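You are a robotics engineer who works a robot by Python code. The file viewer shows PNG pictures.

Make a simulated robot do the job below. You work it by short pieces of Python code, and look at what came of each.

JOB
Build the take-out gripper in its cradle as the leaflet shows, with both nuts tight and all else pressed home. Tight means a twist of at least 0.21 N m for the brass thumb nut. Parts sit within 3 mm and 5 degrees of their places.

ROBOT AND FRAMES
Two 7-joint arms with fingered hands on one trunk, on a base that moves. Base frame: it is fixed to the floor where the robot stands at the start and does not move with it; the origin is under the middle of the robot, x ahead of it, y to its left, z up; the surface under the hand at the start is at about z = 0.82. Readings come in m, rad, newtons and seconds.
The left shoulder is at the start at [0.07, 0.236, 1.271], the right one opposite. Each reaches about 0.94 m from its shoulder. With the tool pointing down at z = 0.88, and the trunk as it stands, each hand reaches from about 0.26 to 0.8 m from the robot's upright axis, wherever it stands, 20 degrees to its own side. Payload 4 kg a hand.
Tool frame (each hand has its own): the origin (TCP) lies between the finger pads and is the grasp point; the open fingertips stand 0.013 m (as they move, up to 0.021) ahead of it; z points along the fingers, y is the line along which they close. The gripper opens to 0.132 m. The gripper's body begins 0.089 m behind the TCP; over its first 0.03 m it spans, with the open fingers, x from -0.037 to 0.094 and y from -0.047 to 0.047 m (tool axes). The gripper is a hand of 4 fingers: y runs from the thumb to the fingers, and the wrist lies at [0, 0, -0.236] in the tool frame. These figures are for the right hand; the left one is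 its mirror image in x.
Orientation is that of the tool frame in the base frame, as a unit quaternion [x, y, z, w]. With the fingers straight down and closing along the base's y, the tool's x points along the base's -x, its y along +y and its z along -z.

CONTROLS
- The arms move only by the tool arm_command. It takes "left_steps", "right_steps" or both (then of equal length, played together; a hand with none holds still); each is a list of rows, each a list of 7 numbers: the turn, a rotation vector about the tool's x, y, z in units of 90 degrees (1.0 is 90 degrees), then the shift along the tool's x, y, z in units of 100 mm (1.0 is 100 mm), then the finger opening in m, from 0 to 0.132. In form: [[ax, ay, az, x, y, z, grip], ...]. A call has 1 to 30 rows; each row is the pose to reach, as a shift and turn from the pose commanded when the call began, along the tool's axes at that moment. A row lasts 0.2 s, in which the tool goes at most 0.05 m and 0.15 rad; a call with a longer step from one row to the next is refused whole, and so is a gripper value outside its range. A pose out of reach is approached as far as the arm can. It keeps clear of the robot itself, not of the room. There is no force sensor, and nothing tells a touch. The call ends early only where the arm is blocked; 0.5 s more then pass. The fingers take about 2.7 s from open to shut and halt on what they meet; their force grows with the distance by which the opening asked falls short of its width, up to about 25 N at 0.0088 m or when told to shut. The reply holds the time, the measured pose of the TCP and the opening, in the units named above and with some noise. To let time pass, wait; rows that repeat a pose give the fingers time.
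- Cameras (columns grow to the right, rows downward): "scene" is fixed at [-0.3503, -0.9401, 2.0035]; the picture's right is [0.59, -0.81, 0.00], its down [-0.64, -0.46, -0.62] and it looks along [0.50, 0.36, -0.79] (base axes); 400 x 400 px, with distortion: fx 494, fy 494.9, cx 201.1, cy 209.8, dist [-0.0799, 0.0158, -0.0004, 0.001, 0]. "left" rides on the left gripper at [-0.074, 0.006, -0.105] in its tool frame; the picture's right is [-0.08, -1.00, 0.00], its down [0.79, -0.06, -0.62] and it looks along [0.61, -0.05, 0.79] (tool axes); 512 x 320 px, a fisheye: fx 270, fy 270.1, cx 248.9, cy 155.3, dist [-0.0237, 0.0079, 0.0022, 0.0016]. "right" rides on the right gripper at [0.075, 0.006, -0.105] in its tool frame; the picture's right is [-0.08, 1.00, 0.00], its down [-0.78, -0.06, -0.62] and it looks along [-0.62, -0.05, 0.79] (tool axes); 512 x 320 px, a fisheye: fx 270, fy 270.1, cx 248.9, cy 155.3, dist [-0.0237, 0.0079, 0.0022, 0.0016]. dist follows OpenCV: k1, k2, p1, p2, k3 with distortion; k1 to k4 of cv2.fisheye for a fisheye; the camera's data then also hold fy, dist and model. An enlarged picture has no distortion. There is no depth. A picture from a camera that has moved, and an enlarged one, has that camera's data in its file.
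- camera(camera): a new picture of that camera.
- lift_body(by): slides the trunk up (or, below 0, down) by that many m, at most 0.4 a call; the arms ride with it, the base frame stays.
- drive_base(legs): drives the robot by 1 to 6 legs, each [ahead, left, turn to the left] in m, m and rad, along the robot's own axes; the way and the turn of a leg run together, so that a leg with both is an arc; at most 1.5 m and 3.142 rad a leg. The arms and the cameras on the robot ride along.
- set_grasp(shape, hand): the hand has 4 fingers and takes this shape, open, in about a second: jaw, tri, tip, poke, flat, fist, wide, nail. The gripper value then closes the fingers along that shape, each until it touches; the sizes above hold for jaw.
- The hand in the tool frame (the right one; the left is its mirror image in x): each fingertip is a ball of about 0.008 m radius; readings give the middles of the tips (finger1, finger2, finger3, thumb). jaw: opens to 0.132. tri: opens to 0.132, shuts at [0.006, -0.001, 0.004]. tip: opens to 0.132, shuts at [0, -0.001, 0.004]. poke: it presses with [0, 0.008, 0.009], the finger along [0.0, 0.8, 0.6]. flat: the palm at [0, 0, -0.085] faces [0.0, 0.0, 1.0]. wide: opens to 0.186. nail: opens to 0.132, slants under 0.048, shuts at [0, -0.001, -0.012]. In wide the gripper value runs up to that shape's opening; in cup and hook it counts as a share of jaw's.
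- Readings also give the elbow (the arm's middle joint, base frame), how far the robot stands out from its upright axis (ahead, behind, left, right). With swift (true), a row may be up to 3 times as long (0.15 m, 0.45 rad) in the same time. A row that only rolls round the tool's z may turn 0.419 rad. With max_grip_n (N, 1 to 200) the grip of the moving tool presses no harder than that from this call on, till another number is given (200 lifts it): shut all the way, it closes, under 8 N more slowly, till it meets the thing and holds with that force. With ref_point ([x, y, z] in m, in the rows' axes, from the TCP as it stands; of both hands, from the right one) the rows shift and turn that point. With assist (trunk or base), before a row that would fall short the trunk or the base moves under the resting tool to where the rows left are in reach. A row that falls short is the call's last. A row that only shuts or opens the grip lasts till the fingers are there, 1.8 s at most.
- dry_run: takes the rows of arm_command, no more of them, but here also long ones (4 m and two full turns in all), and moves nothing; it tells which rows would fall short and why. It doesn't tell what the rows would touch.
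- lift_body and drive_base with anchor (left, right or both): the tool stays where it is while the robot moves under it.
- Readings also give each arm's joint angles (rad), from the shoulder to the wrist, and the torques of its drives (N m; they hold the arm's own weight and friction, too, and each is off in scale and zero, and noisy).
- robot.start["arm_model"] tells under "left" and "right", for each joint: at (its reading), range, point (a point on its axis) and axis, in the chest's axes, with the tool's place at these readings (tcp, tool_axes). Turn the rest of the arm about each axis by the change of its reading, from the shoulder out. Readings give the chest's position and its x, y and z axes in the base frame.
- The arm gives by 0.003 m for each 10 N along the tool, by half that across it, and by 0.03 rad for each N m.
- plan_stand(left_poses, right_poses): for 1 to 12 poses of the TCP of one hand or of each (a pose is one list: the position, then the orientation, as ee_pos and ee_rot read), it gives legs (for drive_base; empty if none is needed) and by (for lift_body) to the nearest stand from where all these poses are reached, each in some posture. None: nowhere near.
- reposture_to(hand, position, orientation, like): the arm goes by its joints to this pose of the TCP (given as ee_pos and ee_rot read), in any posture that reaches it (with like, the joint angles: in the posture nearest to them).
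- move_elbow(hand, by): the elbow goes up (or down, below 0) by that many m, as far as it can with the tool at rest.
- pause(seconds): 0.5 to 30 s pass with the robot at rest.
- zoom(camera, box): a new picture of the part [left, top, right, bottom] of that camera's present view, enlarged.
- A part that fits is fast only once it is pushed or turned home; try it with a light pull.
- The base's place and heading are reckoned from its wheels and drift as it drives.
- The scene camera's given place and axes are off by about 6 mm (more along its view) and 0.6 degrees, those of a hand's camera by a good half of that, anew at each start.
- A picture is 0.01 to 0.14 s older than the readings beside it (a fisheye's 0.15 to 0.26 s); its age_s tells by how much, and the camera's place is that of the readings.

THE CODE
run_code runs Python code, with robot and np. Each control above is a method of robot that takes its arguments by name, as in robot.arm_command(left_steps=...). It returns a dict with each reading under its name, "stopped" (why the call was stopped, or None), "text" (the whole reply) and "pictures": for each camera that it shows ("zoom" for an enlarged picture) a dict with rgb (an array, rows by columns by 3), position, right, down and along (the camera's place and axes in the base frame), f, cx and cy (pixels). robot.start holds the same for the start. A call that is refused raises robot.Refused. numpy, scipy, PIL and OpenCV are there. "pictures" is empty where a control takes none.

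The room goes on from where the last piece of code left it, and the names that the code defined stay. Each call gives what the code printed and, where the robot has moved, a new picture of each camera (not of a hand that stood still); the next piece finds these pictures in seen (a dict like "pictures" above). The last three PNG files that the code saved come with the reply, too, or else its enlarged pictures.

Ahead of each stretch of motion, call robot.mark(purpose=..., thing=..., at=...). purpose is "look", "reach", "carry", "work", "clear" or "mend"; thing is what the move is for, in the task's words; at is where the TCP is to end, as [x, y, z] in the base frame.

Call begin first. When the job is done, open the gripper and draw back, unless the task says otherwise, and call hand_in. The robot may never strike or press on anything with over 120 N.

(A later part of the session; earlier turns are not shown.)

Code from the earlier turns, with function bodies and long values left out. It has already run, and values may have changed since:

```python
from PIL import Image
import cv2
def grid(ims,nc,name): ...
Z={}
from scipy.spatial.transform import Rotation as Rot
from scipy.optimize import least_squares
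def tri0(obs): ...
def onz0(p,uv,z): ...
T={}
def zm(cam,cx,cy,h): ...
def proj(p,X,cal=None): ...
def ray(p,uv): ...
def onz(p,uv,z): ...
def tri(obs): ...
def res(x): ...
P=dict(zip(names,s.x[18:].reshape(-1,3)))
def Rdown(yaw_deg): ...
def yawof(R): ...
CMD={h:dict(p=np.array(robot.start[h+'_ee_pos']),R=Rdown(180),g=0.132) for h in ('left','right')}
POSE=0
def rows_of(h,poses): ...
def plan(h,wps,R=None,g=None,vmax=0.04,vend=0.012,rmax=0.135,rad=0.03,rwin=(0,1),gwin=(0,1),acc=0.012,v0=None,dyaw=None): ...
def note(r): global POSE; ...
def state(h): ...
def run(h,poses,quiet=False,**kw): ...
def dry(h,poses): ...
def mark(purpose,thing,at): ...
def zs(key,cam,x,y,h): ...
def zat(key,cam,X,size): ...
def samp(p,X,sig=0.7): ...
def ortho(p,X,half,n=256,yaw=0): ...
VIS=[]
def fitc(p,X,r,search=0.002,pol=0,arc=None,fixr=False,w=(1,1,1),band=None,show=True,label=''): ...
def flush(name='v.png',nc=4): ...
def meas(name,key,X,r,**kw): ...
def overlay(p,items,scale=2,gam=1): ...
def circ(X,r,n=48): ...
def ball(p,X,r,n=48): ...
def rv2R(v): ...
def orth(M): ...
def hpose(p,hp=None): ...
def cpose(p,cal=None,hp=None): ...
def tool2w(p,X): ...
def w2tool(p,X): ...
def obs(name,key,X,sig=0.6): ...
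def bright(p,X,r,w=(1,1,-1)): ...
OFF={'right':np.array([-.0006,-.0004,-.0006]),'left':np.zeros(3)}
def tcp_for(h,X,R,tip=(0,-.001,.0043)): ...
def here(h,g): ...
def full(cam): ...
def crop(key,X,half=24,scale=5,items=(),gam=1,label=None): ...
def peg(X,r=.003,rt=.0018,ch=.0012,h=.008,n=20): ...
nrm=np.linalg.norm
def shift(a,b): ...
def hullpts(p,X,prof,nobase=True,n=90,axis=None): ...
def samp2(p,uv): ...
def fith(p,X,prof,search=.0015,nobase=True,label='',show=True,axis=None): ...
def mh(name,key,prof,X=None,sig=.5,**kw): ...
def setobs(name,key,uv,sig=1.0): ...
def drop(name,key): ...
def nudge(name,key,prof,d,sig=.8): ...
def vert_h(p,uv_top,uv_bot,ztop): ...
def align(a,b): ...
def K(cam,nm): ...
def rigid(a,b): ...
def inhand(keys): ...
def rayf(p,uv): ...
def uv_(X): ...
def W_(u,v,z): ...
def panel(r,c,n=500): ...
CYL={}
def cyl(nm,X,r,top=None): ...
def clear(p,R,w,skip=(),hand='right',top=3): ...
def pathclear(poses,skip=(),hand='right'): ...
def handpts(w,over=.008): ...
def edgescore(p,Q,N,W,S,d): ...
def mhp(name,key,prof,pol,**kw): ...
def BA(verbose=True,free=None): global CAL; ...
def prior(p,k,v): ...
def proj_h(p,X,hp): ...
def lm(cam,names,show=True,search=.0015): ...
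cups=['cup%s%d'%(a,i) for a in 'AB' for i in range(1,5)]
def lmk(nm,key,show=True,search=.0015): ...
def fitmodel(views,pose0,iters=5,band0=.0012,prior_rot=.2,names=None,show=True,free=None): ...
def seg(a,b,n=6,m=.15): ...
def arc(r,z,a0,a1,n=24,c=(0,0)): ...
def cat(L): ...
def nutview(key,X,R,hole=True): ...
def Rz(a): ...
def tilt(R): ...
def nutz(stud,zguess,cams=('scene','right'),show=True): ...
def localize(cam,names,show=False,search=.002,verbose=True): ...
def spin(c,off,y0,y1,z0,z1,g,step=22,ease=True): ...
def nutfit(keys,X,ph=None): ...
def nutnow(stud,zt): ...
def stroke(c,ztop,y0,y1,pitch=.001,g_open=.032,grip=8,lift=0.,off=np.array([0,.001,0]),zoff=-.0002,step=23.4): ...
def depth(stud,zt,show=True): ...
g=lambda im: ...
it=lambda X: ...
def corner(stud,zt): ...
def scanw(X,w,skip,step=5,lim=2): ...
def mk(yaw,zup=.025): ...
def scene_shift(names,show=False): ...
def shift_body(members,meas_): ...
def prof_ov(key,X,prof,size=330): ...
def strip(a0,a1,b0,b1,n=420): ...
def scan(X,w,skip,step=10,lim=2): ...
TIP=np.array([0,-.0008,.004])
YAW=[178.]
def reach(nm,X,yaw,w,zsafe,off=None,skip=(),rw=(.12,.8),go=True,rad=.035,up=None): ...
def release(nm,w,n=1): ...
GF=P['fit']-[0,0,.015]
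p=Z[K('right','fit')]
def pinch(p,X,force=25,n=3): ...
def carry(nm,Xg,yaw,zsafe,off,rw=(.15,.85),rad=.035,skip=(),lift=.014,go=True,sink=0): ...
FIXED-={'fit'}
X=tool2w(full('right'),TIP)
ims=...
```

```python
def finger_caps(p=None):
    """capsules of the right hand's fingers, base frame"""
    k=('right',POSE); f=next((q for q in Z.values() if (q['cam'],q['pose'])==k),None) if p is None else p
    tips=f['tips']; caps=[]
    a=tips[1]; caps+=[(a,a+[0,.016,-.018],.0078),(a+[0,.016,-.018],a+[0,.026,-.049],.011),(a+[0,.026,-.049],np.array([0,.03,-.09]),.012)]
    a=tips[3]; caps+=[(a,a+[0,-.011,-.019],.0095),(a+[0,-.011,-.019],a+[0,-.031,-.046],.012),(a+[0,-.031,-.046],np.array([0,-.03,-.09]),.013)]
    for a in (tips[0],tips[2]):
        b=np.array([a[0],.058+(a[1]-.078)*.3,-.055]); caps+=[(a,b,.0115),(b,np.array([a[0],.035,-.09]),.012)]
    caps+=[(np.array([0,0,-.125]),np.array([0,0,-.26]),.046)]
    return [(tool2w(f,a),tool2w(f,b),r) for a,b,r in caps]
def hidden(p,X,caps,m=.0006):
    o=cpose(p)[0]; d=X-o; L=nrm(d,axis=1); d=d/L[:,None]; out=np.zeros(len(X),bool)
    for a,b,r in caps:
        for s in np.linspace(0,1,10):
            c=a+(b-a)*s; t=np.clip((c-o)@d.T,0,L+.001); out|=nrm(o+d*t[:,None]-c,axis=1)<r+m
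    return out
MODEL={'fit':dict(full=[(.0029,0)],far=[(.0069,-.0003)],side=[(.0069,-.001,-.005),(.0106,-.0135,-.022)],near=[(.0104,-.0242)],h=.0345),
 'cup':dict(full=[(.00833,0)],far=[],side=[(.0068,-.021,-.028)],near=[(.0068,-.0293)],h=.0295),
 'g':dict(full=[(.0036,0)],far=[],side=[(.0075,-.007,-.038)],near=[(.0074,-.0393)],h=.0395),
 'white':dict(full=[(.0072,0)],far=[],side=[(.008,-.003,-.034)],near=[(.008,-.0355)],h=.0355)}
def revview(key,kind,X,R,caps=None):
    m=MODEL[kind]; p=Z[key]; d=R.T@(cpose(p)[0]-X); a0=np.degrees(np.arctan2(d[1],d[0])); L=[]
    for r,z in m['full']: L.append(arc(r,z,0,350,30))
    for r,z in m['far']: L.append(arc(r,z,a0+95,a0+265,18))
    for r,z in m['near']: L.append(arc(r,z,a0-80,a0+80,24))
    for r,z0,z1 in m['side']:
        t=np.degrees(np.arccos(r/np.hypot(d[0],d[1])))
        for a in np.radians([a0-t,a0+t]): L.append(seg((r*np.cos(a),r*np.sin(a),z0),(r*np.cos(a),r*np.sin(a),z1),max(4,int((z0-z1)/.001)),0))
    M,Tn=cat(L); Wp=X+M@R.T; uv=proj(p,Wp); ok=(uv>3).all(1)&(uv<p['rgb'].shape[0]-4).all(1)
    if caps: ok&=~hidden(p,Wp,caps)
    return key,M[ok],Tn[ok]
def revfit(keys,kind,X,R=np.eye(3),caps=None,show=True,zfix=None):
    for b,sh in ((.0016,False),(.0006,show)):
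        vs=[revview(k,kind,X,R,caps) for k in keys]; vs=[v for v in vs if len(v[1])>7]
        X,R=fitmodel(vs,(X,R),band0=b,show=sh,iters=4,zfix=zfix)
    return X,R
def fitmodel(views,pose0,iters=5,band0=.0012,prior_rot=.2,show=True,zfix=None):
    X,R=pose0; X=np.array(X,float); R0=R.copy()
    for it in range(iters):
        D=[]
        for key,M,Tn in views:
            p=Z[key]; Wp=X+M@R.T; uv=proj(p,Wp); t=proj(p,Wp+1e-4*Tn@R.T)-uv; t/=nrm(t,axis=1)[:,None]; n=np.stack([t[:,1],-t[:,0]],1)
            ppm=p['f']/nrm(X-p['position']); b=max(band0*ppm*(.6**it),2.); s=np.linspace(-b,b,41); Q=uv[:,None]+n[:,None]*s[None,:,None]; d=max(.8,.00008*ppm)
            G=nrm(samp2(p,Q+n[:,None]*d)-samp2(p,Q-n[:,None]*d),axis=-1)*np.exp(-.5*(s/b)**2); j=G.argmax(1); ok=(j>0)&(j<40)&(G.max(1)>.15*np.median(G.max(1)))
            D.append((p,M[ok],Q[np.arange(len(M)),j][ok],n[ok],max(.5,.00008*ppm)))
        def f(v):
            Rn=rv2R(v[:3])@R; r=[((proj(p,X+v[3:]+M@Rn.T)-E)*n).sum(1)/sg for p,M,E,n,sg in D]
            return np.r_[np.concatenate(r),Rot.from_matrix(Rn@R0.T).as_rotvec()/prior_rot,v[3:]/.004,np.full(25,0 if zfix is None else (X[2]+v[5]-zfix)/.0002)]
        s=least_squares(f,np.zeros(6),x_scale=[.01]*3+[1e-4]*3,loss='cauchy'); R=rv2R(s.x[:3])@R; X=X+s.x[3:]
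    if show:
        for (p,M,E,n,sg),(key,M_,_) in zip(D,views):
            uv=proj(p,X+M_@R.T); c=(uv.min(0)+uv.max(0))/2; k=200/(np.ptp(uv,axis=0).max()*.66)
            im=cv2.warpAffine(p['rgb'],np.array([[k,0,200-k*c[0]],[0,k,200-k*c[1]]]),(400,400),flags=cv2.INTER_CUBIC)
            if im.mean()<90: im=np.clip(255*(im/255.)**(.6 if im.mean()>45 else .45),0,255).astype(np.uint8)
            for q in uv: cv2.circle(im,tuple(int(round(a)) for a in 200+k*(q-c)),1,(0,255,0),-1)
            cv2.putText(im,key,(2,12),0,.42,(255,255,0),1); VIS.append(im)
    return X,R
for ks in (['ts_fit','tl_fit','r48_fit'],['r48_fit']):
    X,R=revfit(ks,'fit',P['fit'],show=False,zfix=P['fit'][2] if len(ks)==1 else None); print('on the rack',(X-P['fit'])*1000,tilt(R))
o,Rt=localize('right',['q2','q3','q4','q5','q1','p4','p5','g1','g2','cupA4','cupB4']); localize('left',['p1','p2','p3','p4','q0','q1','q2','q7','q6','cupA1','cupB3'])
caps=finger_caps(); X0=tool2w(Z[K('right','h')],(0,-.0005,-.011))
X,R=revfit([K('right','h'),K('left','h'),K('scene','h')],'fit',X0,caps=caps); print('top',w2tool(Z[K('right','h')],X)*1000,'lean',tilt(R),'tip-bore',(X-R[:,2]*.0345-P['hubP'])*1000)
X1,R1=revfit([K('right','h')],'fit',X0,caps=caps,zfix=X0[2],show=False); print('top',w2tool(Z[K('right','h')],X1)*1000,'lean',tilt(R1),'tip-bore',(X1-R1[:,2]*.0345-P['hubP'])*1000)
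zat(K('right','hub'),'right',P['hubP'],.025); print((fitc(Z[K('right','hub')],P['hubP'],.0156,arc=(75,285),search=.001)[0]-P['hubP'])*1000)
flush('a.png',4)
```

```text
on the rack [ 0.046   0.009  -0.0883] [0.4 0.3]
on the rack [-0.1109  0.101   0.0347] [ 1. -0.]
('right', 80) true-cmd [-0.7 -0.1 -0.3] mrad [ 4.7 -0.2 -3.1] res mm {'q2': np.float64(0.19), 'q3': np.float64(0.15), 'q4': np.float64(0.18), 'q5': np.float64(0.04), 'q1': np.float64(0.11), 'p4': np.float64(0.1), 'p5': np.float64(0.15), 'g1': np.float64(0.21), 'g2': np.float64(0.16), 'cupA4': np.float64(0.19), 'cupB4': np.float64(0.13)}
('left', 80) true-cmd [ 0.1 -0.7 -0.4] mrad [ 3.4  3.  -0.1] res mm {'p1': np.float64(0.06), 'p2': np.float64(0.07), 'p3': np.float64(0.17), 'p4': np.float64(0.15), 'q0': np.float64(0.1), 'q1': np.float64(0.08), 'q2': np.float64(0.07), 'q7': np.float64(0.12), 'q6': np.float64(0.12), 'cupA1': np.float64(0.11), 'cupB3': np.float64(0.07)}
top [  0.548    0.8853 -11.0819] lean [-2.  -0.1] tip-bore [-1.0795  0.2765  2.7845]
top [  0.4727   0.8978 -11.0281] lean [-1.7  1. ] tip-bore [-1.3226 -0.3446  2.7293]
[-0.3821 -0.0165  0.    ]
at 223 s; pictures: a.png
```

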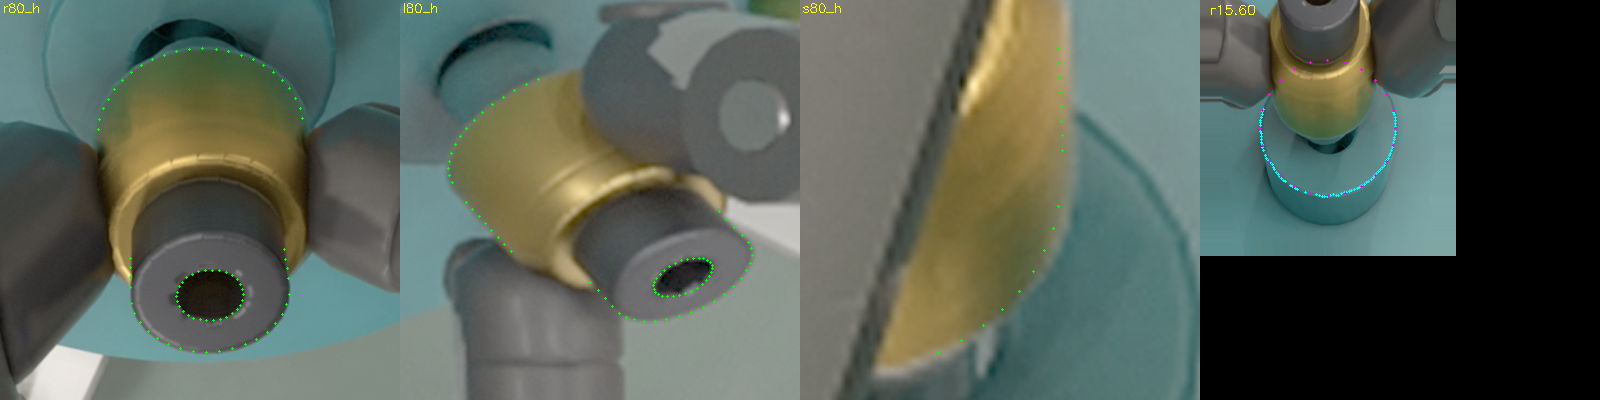

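```python
def insert(pic,X,Rp,h,target,dzs,bias=(0,0),leanbias=(0,0),tiltgain=1.):
    """X,Rp: the part's top and axes; h: its length; its lower end goes over target, then down by dzs"""
    ax=Rp[:,2]-np.r_[np.radians(leanbias),0]; ax/=nrm(ax); bot=X-ax*h; dR=rv2R(Rot.from_matrix(align(ax,np.array([0,0,1.]))).as_rotvec()*tiltgain)
    o,_=hpose(pic); goal=np.r_[np.array(target[:2])+np.array(bias)/1000,bot[2]]
    p1=CMD['right']['p']+(goal+dR@(o-bot)-o); R1=dR@CMD['right']['R']; print('correct',np.round((goal-bot)*1000,2),'turn',np.round(np.degrees(Rot.from_matrix(dR).as_rotvec()),1))
    return run('right',[(p1-[0,0,d/1000],R1,CMD['right']['g']) for d in dzs])
r=insert(Z[K('right','h')],X,R,.0345,P['hubP'],(0,.5,1.5,3,4.5,6.5,8.5,10.5,12,13),leanbias=(.3,.2),bias=(-.15,0)); print(r['right_fingertips'])
def look(kind,X0,lms,lml=None,cams=('right',),show=True,zfix=None,search=.002):
    o,Rt=localize('right',lms,search=search)
    if 'left' in cams: localize('left',lml or ['p1','p2','p3','p4','cupA1','cupB3'],verbose=False,search=.0012)
    X0=tool2w(Z[K('right',lms[0])],X0); c=X0-[0,0,MODEL[kind]['h']*.42]
    for cam in cams: zat(K(cam,'h'),cam,c,.026 if cam=='right' else .035)
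    X,R=revfit([K(c,'h') for c in cams],kind,X0,caps=finger_caps(Z[K('right','h')]),show=show,zfix=X0[2] if zfix else None)
    print('top',np.round(X*1000,1),'in tool',np.round(w2tool(Z[K('right','h')],X)*1000,1),'lean',tilt(R)); return X,R
X,R=look('fit',(.0005,.0009,-.011),['q2','q3','q4','q5','q1','p4','p5','g1','g2','cupA4','cupB4'],['p1','p2','p3','p4','q0','q1','q2','q7','q6','cupA1','cupB3'],cams=('right','left'))
print((X-P['hubP'])*1000); flush('a.png',3)
```

```text
correct [ 0.75 -0.4   0.  ] turn [-0.3  2.3  0. ]
t=225.1 right pos [ 0.2669 -0.4879  0.9209] meas-cmd mm [ 0.2 -1.   1.9] rot err deg [-0.03  0.01 -0.22] yaw -85.2 w 0.0184
   q [0.482, 1.73, -1.115, 2.135, -0.993, -0.185, -1.265] tau [5.24, 15.29, 7.0, 1.52, 0.09, -0.5, 0.13]
[[0.0232, 0.0784, 0.0044], [0.0005, 0.0161, 0.0046], [-0.0221, 0.0782, 0.0034], [-0.0008, -0.0161, 0.003]]
('right', 81) true-cmd [-0.2 -0.8  2.4] mrad [-1.4 -8.3 -5.9] res mm {'q2': np.float64(0.03), 'q3': np.float64(0.22), 'q4': np.float64(0.03), 'q5': np.float64(0.03), 'q1': np.float64(0.3), 'g1': np.float64(0.12)}
top [ 266.  -487.9  932.1] in tool [  0.3   0.9 -10.6] lean [-0.5 -0.5]
[ 0.166  -0.3584 26.5532]
at 225 s; pictures: scene, right, a.png
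```

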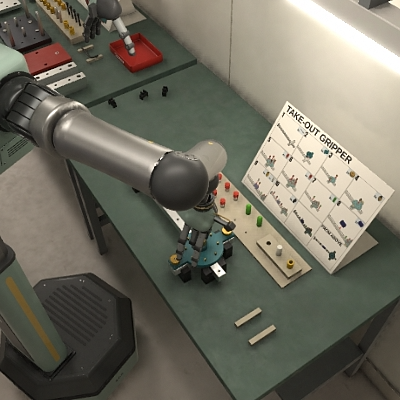

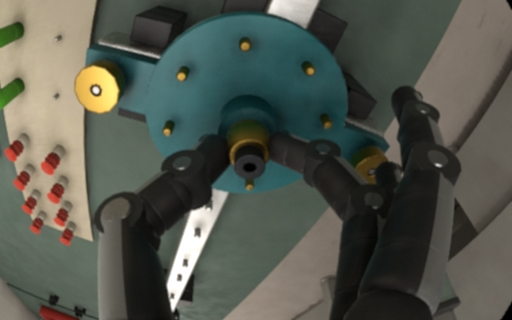

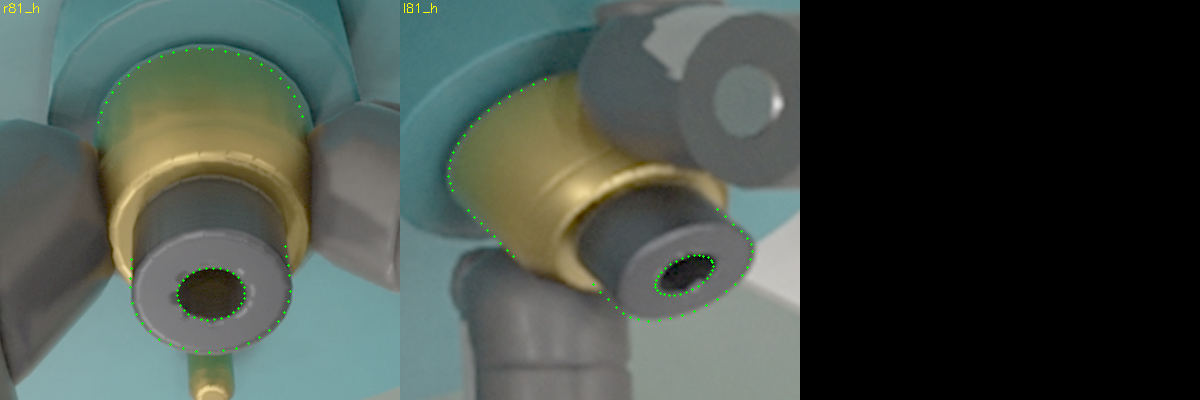

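```python
def press(nm,ds,wait=False):
    p0=CMD['right']['p'].copy(); mark('work',nm,p0-[0,0,ds[-1]/1000]); r=run('right',[(p0-[0,0,d/1000],CMD['right']['R'],CMD['right']['g']) for d in ds]); print(r['right_fingertips']); return r
press('brass fitting',(1.5,3,4.5,6,6))
X,R=look('fit',(.0003,.0009,-.011),['q2','q3','q4','q5','q1','p4','p5','g1','g2','cupA4','cupB4'],['p1','p2','p3','p4','q0','q1','q2','q7','q6','cupA1','cupB3'],cams=('right','left'))
print((X-P['hubP'])*1000); flush('a.png',3)
```

```text
t=226.2 right pos [ 0.2667 -0.4877  0.9187] meas-cmd mm [ 0.  -0.8  5.7] rot err deg [-0.11 -0.07 -0.22] yaw -85.2 w 0.0189
   q [0.478, 1.724, -1.117, 2.128, -0.99, -0.19, -1.269] tau [4.31, 13.06, 5.77, 1.75, 0.57, -0.27, 0.08]
[[0.0232, 0.0784, 0.0044], [0.0005, 0.0161, 0.0046], [-0.0229, 0.0777, 0.0038], [0.0002, -0.0159, 0.0019]]
('right', 82) true-cmd [-0.3 -0.5  5.5] mrad [-3.4 -3.1 -3.6] res mm {'q2': np.float64(0.08), 'q3': np.float64(0.25), 'q4': np.float64(0.09), 'q5': np.float64(0.25), 'q1': np.float64(0.11), 'p4': np.float64(0.36), 'p5': np.float64(0.28), 'g1': np.float64(0.18), 'g2': np.float64(0.16)}
top [ 265.7 -487.7  930. ] in tool [  0.3   1.2 -11.4] lean [0.  0.6]
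[-0.1412 -0.0912 24.476 ]
at 226 s; pictures: scene, a.png
```

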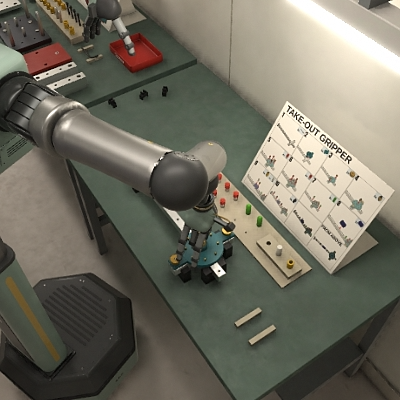

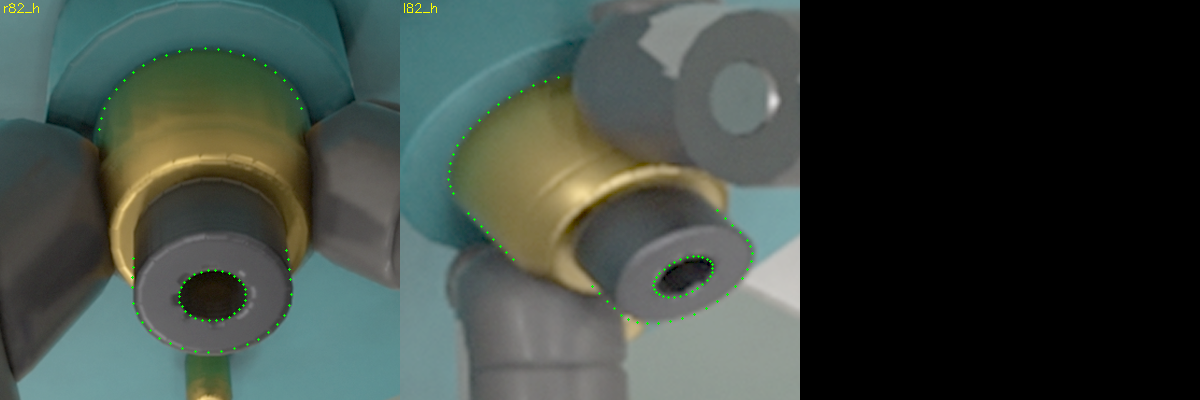

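```python
press('brass fitting',(-3,-6,-7.4,-7.4))
X,R=look('fit',(.0003,.0009,-.011),['q2','q3','q4','q5','q1','p4','p5','g1','g2','cupA4','cupB4'],['p1','p2','p3','p4','q0','q1','q2','q7','q6','cupA1','cupB3'],cams=('right','left'),show=False)
print((X-P['hubP'])*1000)
```

```text
t=227.1 right pos [ 0.266  -0.4877  0.9199] meas-cmd mm [-0.7 -0.8 -0.5] rot err deg [ 0.06 -0.07 -0.22] yaw -85.2 w 0.0186
   q [0.478, 1.73, -1.115, 2.135, -0.991, -0.187, -1.265] tau [6.48, 16.57, 8.45, 2.11, 0.16, -0.71, 0.15]
[[0.0232, 0.0784, 0.0044], [0.0005, 0.0161, 0.0046], [-0.0229, 0.0777, 0.0038], [0.0009, -0.0155, 0.0033]]
('right', 83) true-cmd [-0.6 -0.4 -1.1] mrad [-2.  -5.7 -2.2] res mm {'q2': np.float64(0.11), 'q3': np.float64(0.17), 'q4': np.float64(0.06), 'q5': np.float64(0.21), 'q1': np.float64(0.27), 'p4': np.float64(0.12), 'p5': np.float64(0.17), 'g1': np.float64(0.13)}
top [ 265.5 -487.6  929.9] in tool [  0.2   1.  -10.5] lean [0.3 1.6]
[-0.2887  0.0124 24.3534]
at 227 s; pictures: scene, 1135_zoom.png, 1137_zoom.png, 1139_zoom.png
```

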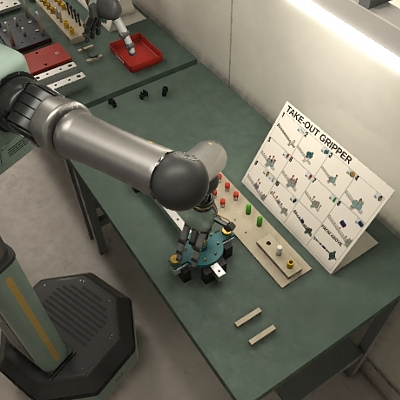

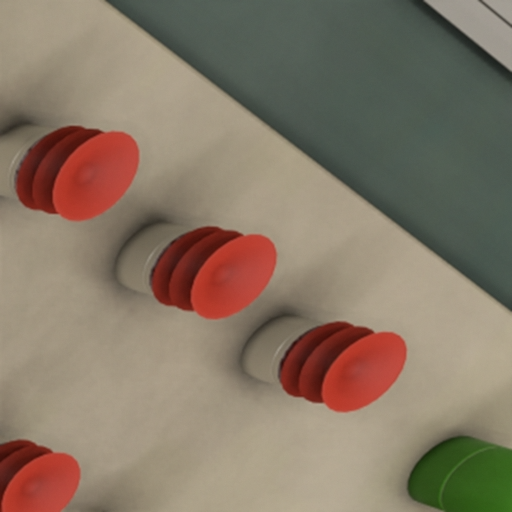

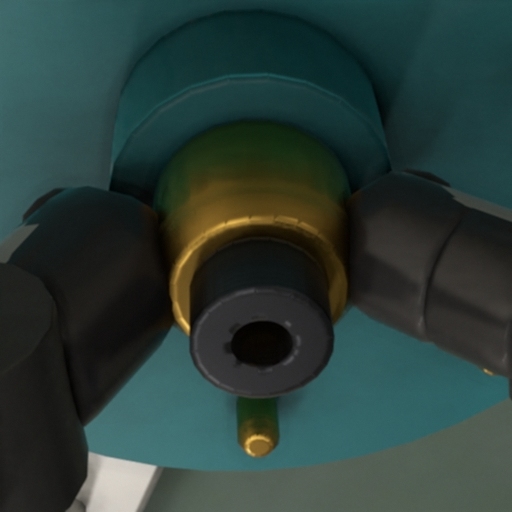

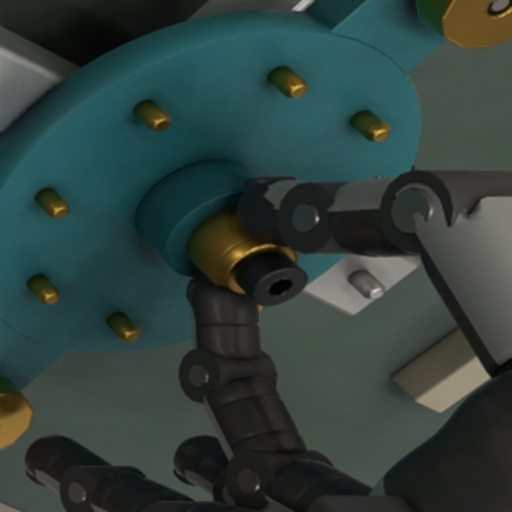

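```python
P['fitP']=X.copy(); cyl('fitP',X,7); CYL['fitPb']=(CYL['fitP'][0],CYL['fitP'][1],10.7,919.5)
LMS=set(['p%d'%i for i in range(1,8)]+['q%d'%i for i in range(8)]+cups+['g1','g2','white'])
def blocked(o,X,own):
    q0,q1=uv_(o),uv_(X); t=np.linspace(0,1,160)[:,None]**2; Q=q1+(q0-q1)*t
    for k,(u,v,r,zt) in CYL.items():
        if k not in own and (zt>q1[2]-7) and ((np.hypot(Q[:,0]-u,Q[:,1]-v)<r+3.5)&(Q[:,2]<zt+3)).any() and np.hypot(q1[0]-u,q1[1]-v)>r: return True
    return False
def visible(cam,n=10,extra=None,excl=()):
    f=full(cam); fr=f if cam=='right' else full('right'); caps=finger_caps(fr)+(extra or []); o,R=cpose(f); out=[]
    for k in sorted(LMS-set(excl)):
        X=P[k]; uv=proj(f,X)[0]; d=(X-o)/nrm(X-o); rr=.0085 if k.startswith('cup') or k=='white' else .0035
        if d@R[:,2]<.6 or not(14<uv[0]<498 and 14<uv[1]<306) or d[2]>-.33: continue
        if hidden(f,np.concatenate([circ(X,rr,6),circ(X-[0,0,.004],rr,6)]),caps,.002).any() or blocked(o,X,(k,)): continue
        out.append((nrm(X-o),k))
    return [k for _,k in sorted(out)[:n]]
release('brass fitting',.030)
GD=.005; cup='cupA1'; G=P[cup]-[0,0,GD]
r=reach('suction cup',G,205,.027,.955,off=(-.0003,-.0005,0),skip=(cup,))
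lms=visible('right'); o,Rt=localize('right',lms,search=.003); p=Z[K('right',lms[0])]; print('grip point in tool',w2tool(p,G)*1000)
zs(K('right','v'),'right',250,140,100); Image.fromarray(Z[K('right','v')]['rgb']).save('a.png')
```

```text
t=228.6 right pos [ 0.2676 -0.4874  0.9218] meas-cmd mm [ 0.9 -0.5  1.4] rot err deg [-0.03  0.01 -0.22] yaw -85.2 w 0.0308
   q [0.48, 1.731, -1.112, 2.136, -0.995, -0.185, -1.265] tau [5.09, 15.4, 6.63, 2.15, -0.21, -0.19, 0.15]
[[0.0228, 0.0946, -0.0064], [0.0005, 0.0214, 0.0049], [-0.0234, 0.0956, -0.0059], [0.0001, -0.0246, 0.0033]]
path clearance [(('fitP', 9.4), 0), (('cupA2', 14.4), 14), (('fitP', 14.7), 1)] of 15
t=232.5 right pos [ 0.5028 -0.3039  0.8597] meas-cmd mm [-2.3 -2.2  1.3] rot err deg [-0.05  0.22  0.18] yaw -154.8 w 0.0268
   q [1.279, 0.846, -1.758, 1.583, -1.166, -0.197, 0.276] tau [17.68, 3.71, 8.48, 2.68, -0.05, -0.17, 0.22]
('right', 85) true-cmd [-1.7 -2.2  1.1] mrad [0.2 3.2 3.5] res mm {'cupA2': np.float64(0.08), 'cupA3': np.float64(0.09), 'cupA1': np.float64(0.02), 'cupB3': np.float64(0.05)}
grip point in tool [-1.9479  0.1077  5.0523]
at 232 s; pictures: scene, right, a.png
```

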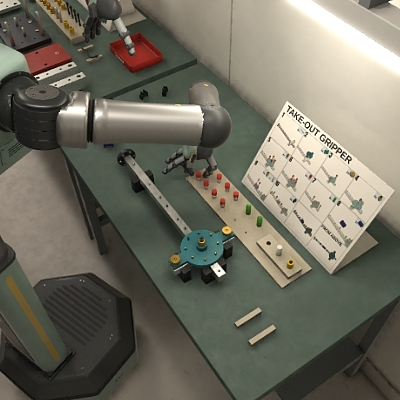

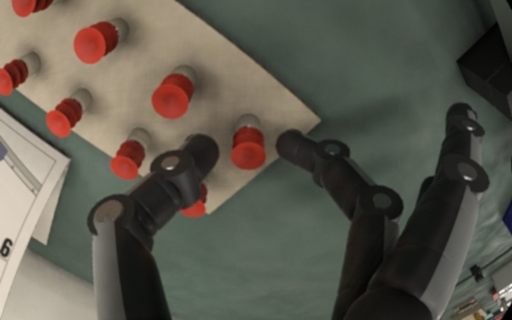

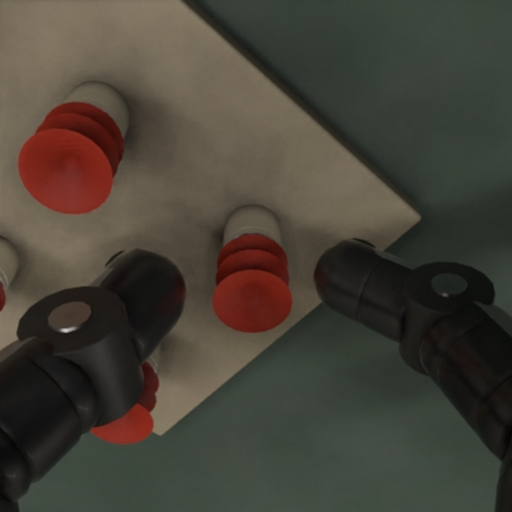

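```python
d=pinch(p,G)
lms=[k for k in lms if k!=cup]+['cupB2']
X,R=look('cup',TIP-[0,0,GD],lms,zfix=True); print((X-P[cup])*1000); flush('a.png',2)
```

```text
t=234.5 right pos [ 0.5056 -0.3011  0.8589] meas-cmd mm [-0.9 -1.1  1.6] rot err deg [0.06 0.25 0.18] yaw -154.8 w 0.0124
   q [1.276, 0.84, -1.758, 1.578, -1.164, -0.199, 0.276] tau [17.47, 3.19, 8.35, 2.08, -0.03, -0.12, 0.14]
shift [ 1.4  1.7 -1.1] [[0.023, 0.0833, 0.0005], [0.0002, 0.0158, 0.005], [-0.0233, 0.0853, 0.0016], [-0.0004, -0.0122, 0.0029]]
('right', 86) true-cmd [-1.7 -1.7  1.2] mrad [1.  3.6 3.2] res mm {'cupA2': np.float64(0.09), 'cupA3': np.float64(0.03), 'cupB3': np.float64(0.05), 'cupB2': np.float64(0.1)}
top [ 505.1 -301.1  859.5] in tool [-0.5  0.4 -1. ] lean [-0.1  2.1]
[-0.085   1.7991  0.1015]
at 234 s; pictures: scene, right, a.png
```

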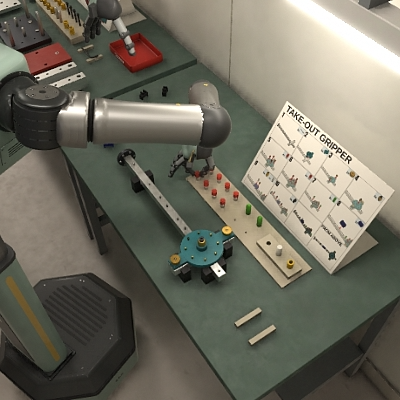

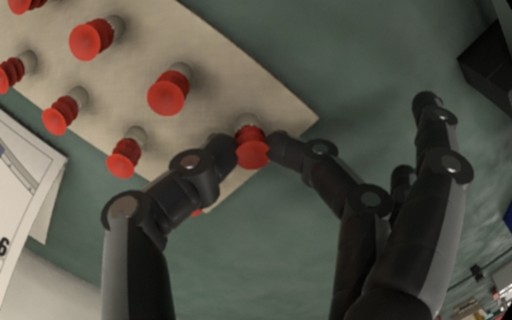

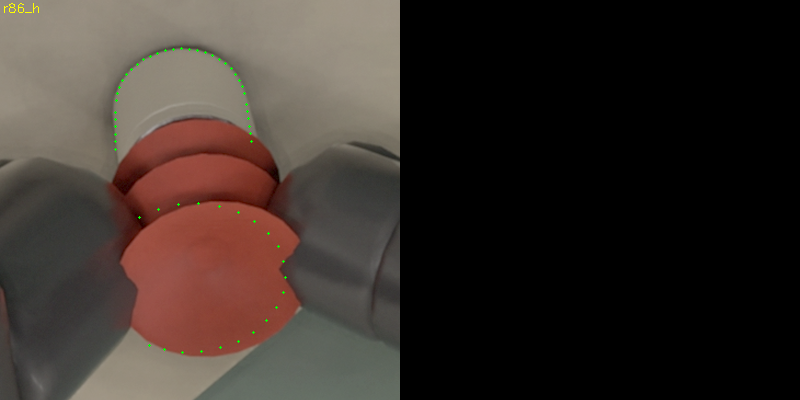

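```python
def initrev(key,kind,X0,caps,search=.004):
    """coarse search of the top ring and of the foot, each in its own level plane"""
    p=Z[key]; m=MODEL[kind]; d=cpose(p)[0]-X0; a0=np.degrees(np.arctan2(d[1],d[0])); out=[]
    t=np.degrees(np.arccos(m['side'][-1][0]/np.hypot(d[0],d[1])))
    rs,z0,z1=m['side'][-1]; rb,zb=m['near'][0]
    foot=cat([arc(rb,zb,a0-80,a0+80,20)]+[seg((rs*np.cos(a),rs*np.sin(a),max(z1,min(z0,zb+.008))),(rs*np.cos(a),rs*np.sin(a),z1),5,0) for a in np.radians([a0-t,a0+t])])
    top=cat([arc(*m['full'][0],0,350,36)]+[arc(r,z,a0+95,a0+265,18) for r,z in m['far']])
    for M,Tn in (top,foot):
        ok=~hidden(p,X0+M,caps,0); M=M[ok];Tn=Tn[ok]; uv=proj(p,X0+M); tt=proj(p,X0+M+1e-4*Tn)-uv; tt/=nrm(tt,axis=1)[:,None]; N=np.stack([tt[:,1],-tt[:,0]],1)
        g=np.arange(-search,search+1e-9,.0002); D=np.stack(list(np.meshgrid(g,g))+[np.zeros((len(g),)*2)],-1).reshape(-1,3); c=X0+M.mean(0); S=proj(p,c+D)-proj(p,c)
        sc=edgescore(p,uv,N,np.ones(len(uv)),S,.00015*p['f']/nrm(d)); out.append(D[sc.argmax()])
    ax=np.array([0,0,-zb])+out[0]-out[1]; return X0+out[0],align(np.array([0,0,1.]),ax)
def look(kind,X0,lms=None,cams=('right',),show=True,zfix=True,search=.002,excl=()):
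    lms=lms or visible('right',excl=excl); o,Rt=localize('right',lms,search=search,verbose=False); OFF['right']=o-CMD['right']['p']
    print('landmarks',[k for k in lms if K('right',k) in dict(T[k])],'true-cmd',np.round(OFF['right']*1000,1))
    if 'left' in cams: localize('left',[k for k in ['p1','p2','p3','p4','p5']+cups+['g1','g2'] if k in LMS][:9],verbose=False,search=.0012)
    X0=tool2w(Z[K('right',lms[0])],X0); c=X0-[0,0,MODEL[kind]['h']*.45]
    for cam in cams: zat(K(cam,'h'),cam,c,.026 if cam=='right' else .035)
    caps=finger_caps(Z[K('right','h')]); X1,R1=initrev(K('right','h'),kind,X0,caps)
    X,R=revfit([K('right','h')],kind,X1,R1,caps=caps,show=show and len(cams)==1,zfix=X0[2])
    if len(cams)>1:
        print('  hand camera alone',np.round(X*1000,1),tilt(R))
        X,R=revfit([K(c,'h') for c in cams],kind,X,R,caps=caps,show=show,zfix=X0[2] if zfix else None)
    print('top',np.round(X*1000,1),'in tool',np.round(w2tool(Z[K('right','h')],X)*1000,1),'lean',tilt(R)); return X,R
CYL.pop(cup); LMS.discard(cup); CH=.0295
q='q1'; r=carry('suction cup',P[q]+[0,0,.004+CH-GD],185,.968,(-.0005,-.0007,0),sink=.014,skip=(q,))
X,R=look('cup',TIP-[0,0,GD],cams=('right','left','scene'),zfix=False,excl=(q,)); print('foot-peg',(X-R[:,2]*CH-P[q])*1000); flush('a.png',3)
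```

```text
path clearance [(('cupA2', 22.5), 0), (('nutF', 22.5), 13), (('nutF', 27.5), 12)] of 14
t=239.1 right pos [ 0.3109 -0.4862  0.9313] meas-cmd mm [-0.1 -1.1 -0.2] rot err deg [0.09 0.46 0.04] yaw -175.0 w 0.0123
   q [1.464, 1.648, -1.909, 2.065, -1.175, -0.199, 0.286] tau [5.75, 3.0, 7.74, 2.4, -0.05, -0.17, 0.14]
[[0.0234, 0.0784, 0.0026], [0.0002, 0.0158, 0.005], [-0.0232, 0.0782, 0.0026], [-0.0004, -0.0122, 0.0029]]
landmarks ['q7', 'q3', 'q0', 'q2', 'p3', 'white', 'cupA4', 'g1', 'cupB4'] true-cmd [-0.3 -1.  -0.6]
  hand camera alone [ 311.2 -483.9  931.9] [0.5 5.9]
top [ 310.3 -483.9  933. ] in tool [ 0.2  2.2 -2. ] lean [0.  5.9]
foot-peg [-0.2245 -0.3467  4.5709]
at 239 s; pictures: scene, right, a.png
```

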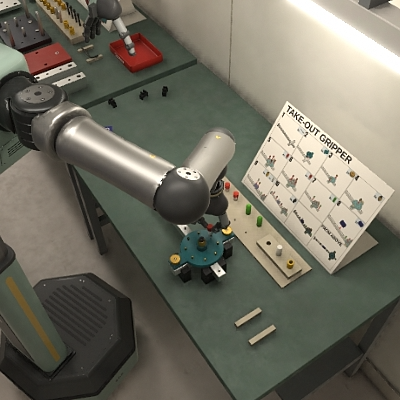

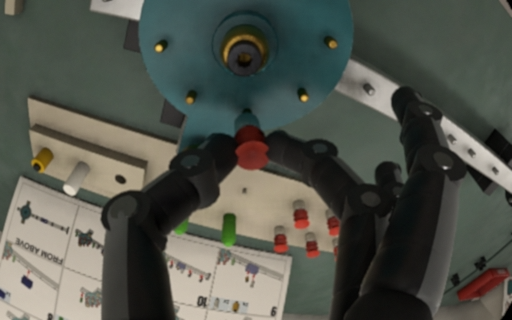

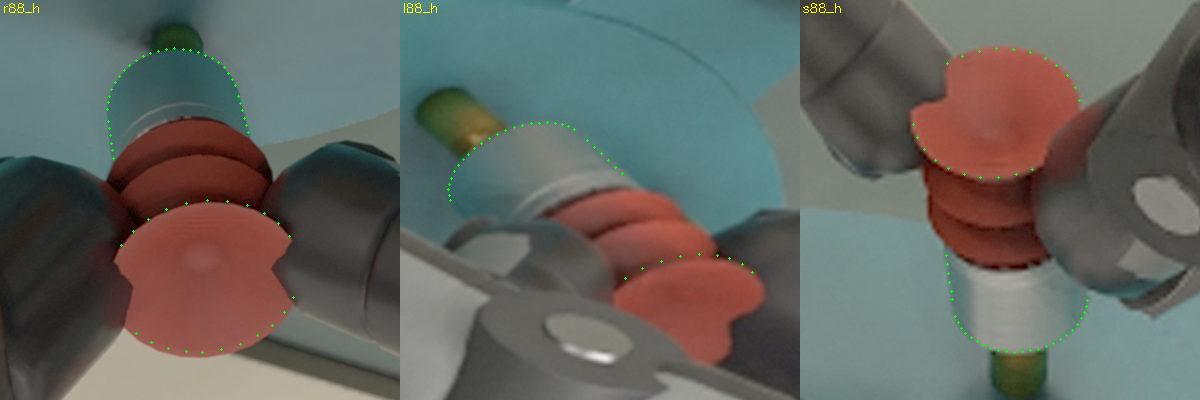

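```python
r=insert(Z[K('right','h')],X,R,CH,P[q],(.5,2,3.5,5,6.5,8.5,10.5,12.5,14,15)); print(r['right_fingertips'])
X,R=look('cup',(.0002,.0022,-.002),cams=('right','left','scene'),zfix=False,excl=(q,)); print('foot-peg',(X-R[:,2]*CH-P[q])*1000); flush('a.png',3)
```

```text
correct [0.22 0.35 0.  ] turn [ 5.9 -0.   0. ]
t=241.4 right pos [ 0.3112 -0.4893  0.9177] meas-cmd mm [ 0.  -1.7  1.2] rot err deg [-0.07  0.04  0.17] yaw -174.9 w 0.0123
   q [1.436, 1.663, -1.927, 1.983, -1.084, -0.082, 0.182] tau [5.77, 2.44, 7.76, 2.42, 0.23, -0.09, 0.14]
[[0.0234, 0.0784, 0.0026], [0.0002, 0.0158, 0.005], [-0.0232, 0.0782, 0.0026], [-0.0004, -0.0122, 0.0029]]
landmarks ['q3', 'q7', 'q2', 'q0', 'white', 'p3', 'cupA4', 'g1', 'cupB4'] true-cmd [-0.  -0.8  2.1]
  hand camera alone [ 311.  -486.4  920.8] [0.6 0.2]
top [ 310.5 -486.8  920.9] in tool [ 0.5  1.9 -2.2] lean [-0.3 -0.5]
foot-peg [ 0.0839  0.0771 -7.6139]
at 241 s; pictures: scene, right, a.png
```

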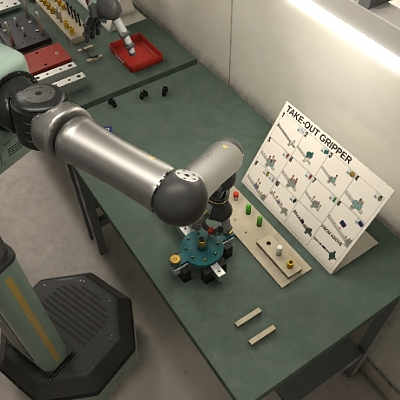

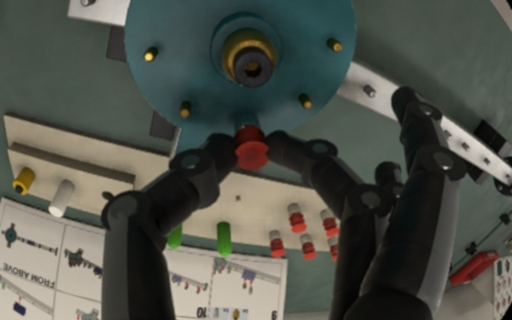

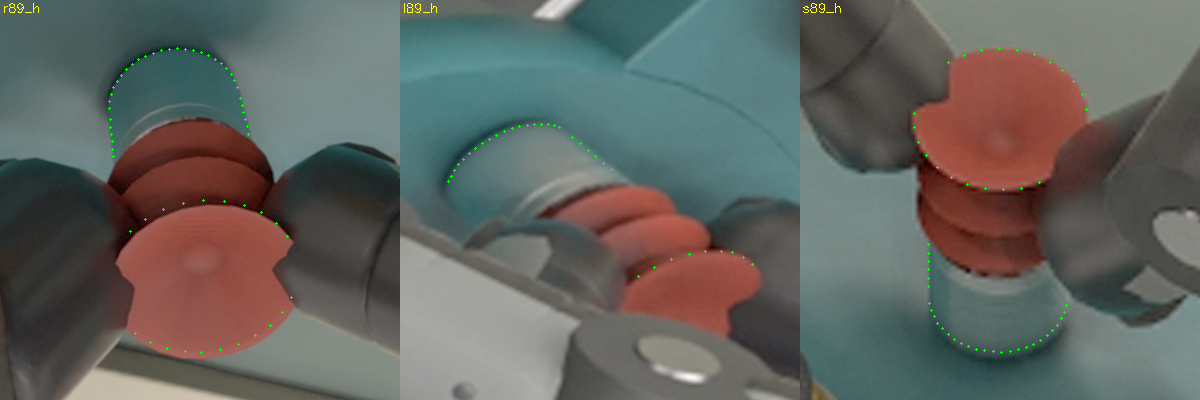

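```python
press('suction cup',(1.5,3,4.5,6,6))
X,R=look('cup',(.0002,.0022,-.0025),cams=('right','left','scene'),zfix=False,excl=(q,)); print('foot-peg',(X-R[:,2]*CH-P[q])*1000); flush('a.png',3)
```

```text
t=242.4 right pos [ 0.311  -0.4892  0.9166] meas-cmd mm [-0.2 -1.6  6.1] rot err deg [-0.18 -0.08  0.16] yaw -174.9 w 0.0129
   q [1.429, 1.658, -1.929, 1.976, -1.073, -0.084, 0.18] tau [3.52, 1.65, 5.4, 2.52, 0.6, 0.22, 0.1]
[[0.0234, 0.0784, 0.0026], [-0.0003, 0.0146, 0.0042], [-0.0232, 0.0782, 0.0026], [-0.0004, -0.0122, 0.0029]]
landmarks ['q3', 'q7', 'q2', 'q0', 'white', 'p3', 'cupA4', 'g1', 'cupB4'] true-cmd [ 0.1 -0.9  5.9]
  hand camera alone [ 311.2 -486.5  919.1] [0.3 0.3]
top [ 310.8 -486.5  919.6] in tool [ 0.3  2.3 -3. ] lean [-0.3 -0.2]
foot-peg [ 0.3598  0.1662 -8.9265]
at 242 s; pictures: scene, a.png
```

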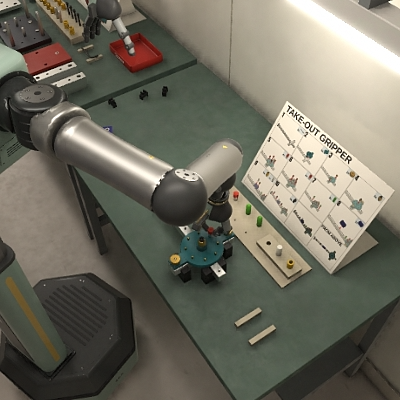

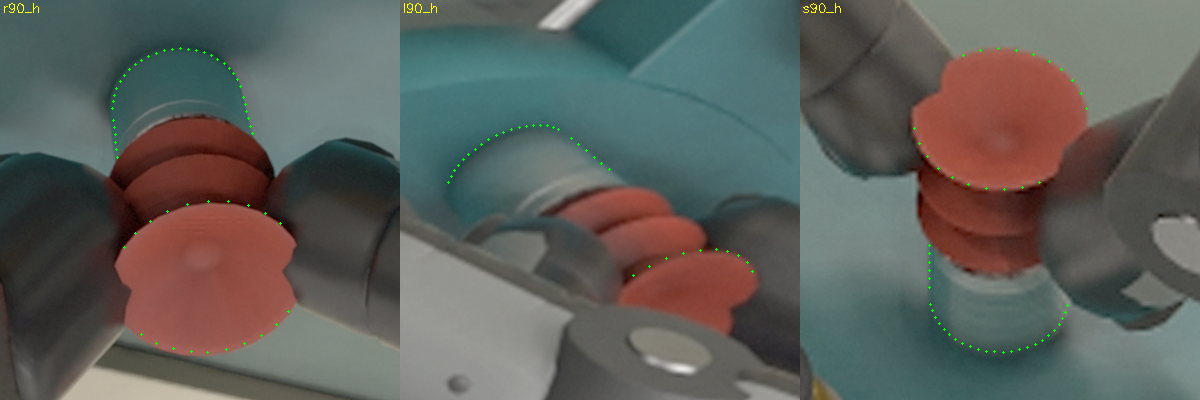

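```python
press('suction cup',(1.5,3,3))
X,R=look('cup',(.0002,.0022,-.0035),cams=('right','left','scene'),zfix=False,excl=(q,)); print('foot-peg',(X-R[:,2]*CH-P[q])*1000); flush('a.png',3)
```

```text
t=243.3 right pos [ 0.3122 -0.4894  0.9151] meas-cmd mm [ 1.  -1.8  7.6] rot err deg [-0.07 -0.08  0.27] yaw -174.8 w 0.0146
   q [1.426, 1.655, -1.93, 1.967, -1.068, -0.079, 0.173] tau [2.26, 0.33, 4.08, 1.84, 1.13, -0.22, 0.1]
[[0.0234, 0.0784, 0.0026], [-0.0003, 0.0146, 0.0042], [-0.0232, 0.0782, 0.0026], [0.0004, -0.0119, 0.002]]
landmarks ['q3', 'q7', 'q2', 'q0', 'white', 'p3', 'cupA4', 'g1', 'cupB4'] true-cmd [ 0.3 -1.2  7.8]
  hand camera alone [ 311.4 -486.4  919. ] [0.4 0.3]
top [ 310.9 -486.5  919.5] in tool [ 0.3  2.8 -4. ] lean [0. 0.]
foot-peg [ 0.3105  0.1274 -9.0182]
at 243 s; pictures: scene, a.png
```

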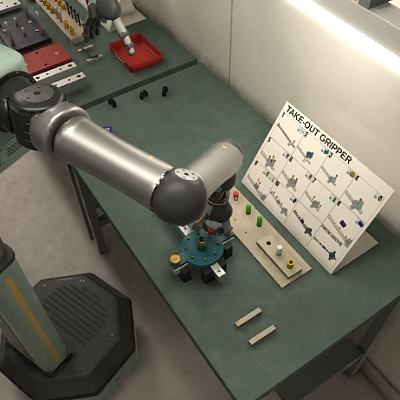

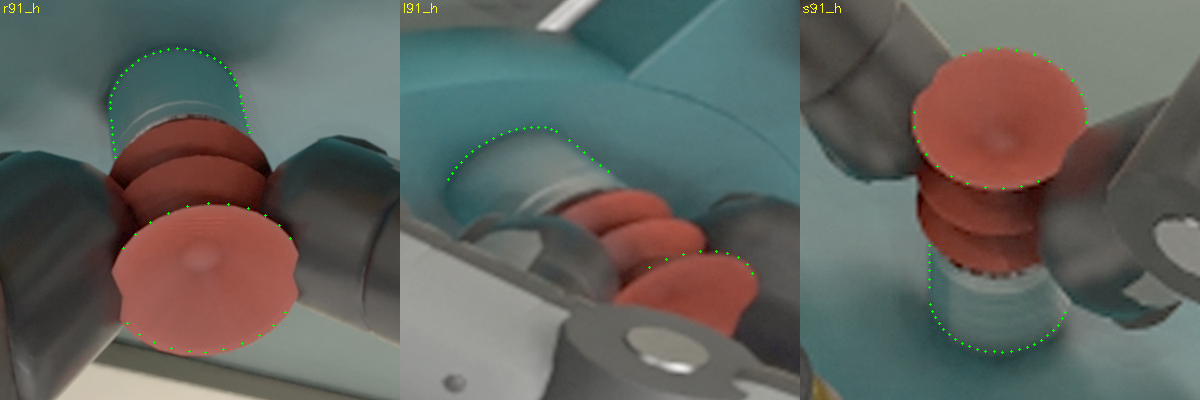

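```python
press('suction cup',(-3.5,-7,-10.5,-10.5))
X,R=look('cup',(.0002,.0022,-.003),cams=('right','left','scene'),zfix=False,excl=(q,),show=False); print('foot-peg',(X-R[:,2]*CH-P[q])*1000); Image.fromarray(Z[K('right','h')]['rgb']).save('a.png')
```

```text
t=244.1 right pos [ 0.3104 -0.4886  0.917 ] meas-cmd mm [-0.8 -1.  -1. ] rot err deg [0.04 0.04 0.28] yaw -174.7 w 0.0145
   q [1.426, 1.663, -1.918, 1.984, -1.082, -0.082, 0.183] tau [6.95, 3.75, 9.27, 2.96, 0.26, 0.03, 0.16]
[[0.0234, 0.0784, 0.0026], [-0.0003, 0.0146, 0.0042], [-0.0232, 0.0782, 0.0026], [0.0004, -0.0131, 0.0018]]
landmarks ['q3', 'q7', 'q2', 'q0', 'white', 'p3', 'cupA4', 'g1', 'cupB4'] true-cmd [-0.1 -0.9 -1.2]
  hand camera alone [ 310.7 -486.6  920. ] [0.2 0. ]
top [ 310.4 -486.7  920.3] in tool [ 0.5  2.3 -3.4] lean [-0.   0.1]
foot-peg [-0.114  -0.0897 -8.2136]
at 244 s; pictures: scene, a.png
```

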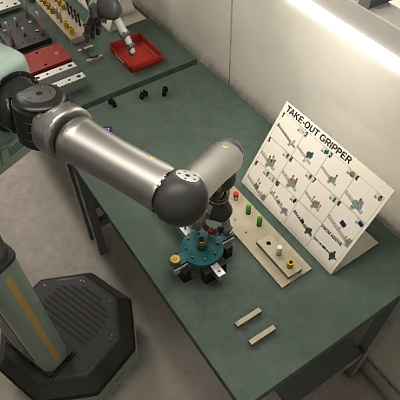

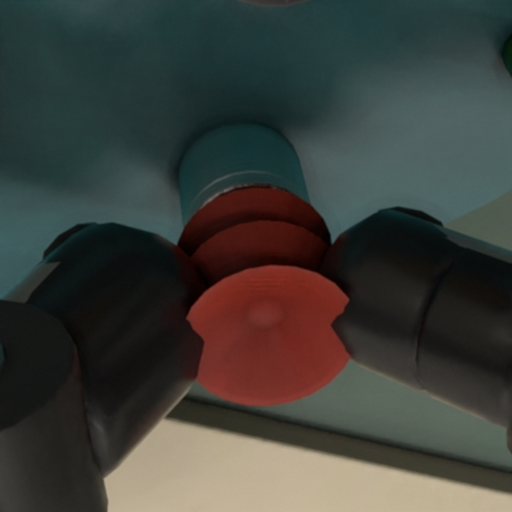

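```python
def edge_z(key,c,r,zs):
    """height at which a ring of radius r round c best matches an edge on the camera's side"""
    p=Z[key]; d=cpose(p)[0]-c; a0=np.degrees(np.arctan2(d[1],d[0])); M,Tn=arc(r,0,a0-60,a0+60,30); out=[]
    for z in zs:
        Wp=np.r_[c[:2],z]+M; uv=proj(p,Wp); t=proj(p,Wp+1e-4*Tn)-uv; t/=nrm(t,axis=1)[:,None]; N=np.stack([t[:,1],-t[:,0]],1)
        out.append(edgescore(p,uv,N,np.ones(30),np.zeros((1,2)),1.)[0])
    return round(zs[int(np.argmax(out))]*1000,2)
zs_=np.arange(.886,.893,.00005)
for cam in ('scene','left','right'):
    o=[]
    for k in ('q2','q3','q0','q4'):
        if cam=='right' and k=='q4': continue
        zat('tmp',cam,P[k]-[0,0,.005],.02 if cam=='right' else .03); o.append(edge_z('tmp',P[k],.0029,zs_))
    zat('tmp',cam,P['hubP']-[0,0,.01],.03); o.append(('hub',edge_z('tmp',P['hubP'],.0156,zs_))); print(cam,o)
for key in ('r89_h','r90_h','r91_h','r92_h','s89_h','s90_h','s91_h','s92_h','l89_h','l90_h','l91_h','l92_h'): print(key,edge_z(key,P['q1'],.0068,zs_),end=' ')
print()
for key in ('ts_cupA3','tl_cupA3'): print(key,edge_z(key,P['cupA3'],.0068,np.arange(.826,.834,.00005)))
g=lambda im:np.clip(255*(im/255.)**.6,0,255).astype(np.uint8)
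ims=[crop(k,np.r_[P['q1'][:2],.892],*( (32,4) if k[0]!='r' else (128,1)),gam=.6) for k in ('r89_h','r90_h','r91_h','r92_h','s89_h','s90_h','s91_h','s92_h','l89_h','l90_h','l91_h','l92_h')]
ims=[crop(k,np.r_[P['q1'][:2],.892],*( (64,2) if k[0]!='r' else (128,1)),gam=.6) for k in ('r89_h','r90_h','r91_h','r92_h','s89_h','s90_h','s91_h','s92_h','l89_h','l90_h','l91_h','l92_h')]
grid(ims,4,'a.png')
```

```text
scene [np.float64(890.05), np.float64(890.05), np.float64(889.9), np.float64(890.0), ('hub', np.float64(889.25))]
left [np.float64(889.15), np.float64(892.8), np.float64(893.0), np.float64(889.05), ('hub', np.float64(890.2))]
right [np.float64(890.5), np.float64(890.45), np.float64(890.1), ('hub', np.float64(887.55))]
r89_h 891.9 r90_h 890.8 r91_h 890.85 r92_h 890.8 s89_h 890.95 s90_h 890.6 s91_h 890.65 s92_h 890.8 l89_h 891.55 l90_h 889.9 l91_h 889.8 l92_h 889.85 
ts_cupA3 829.15
tl_cupA3 829.25
at 244 s; pictures: a.png
```

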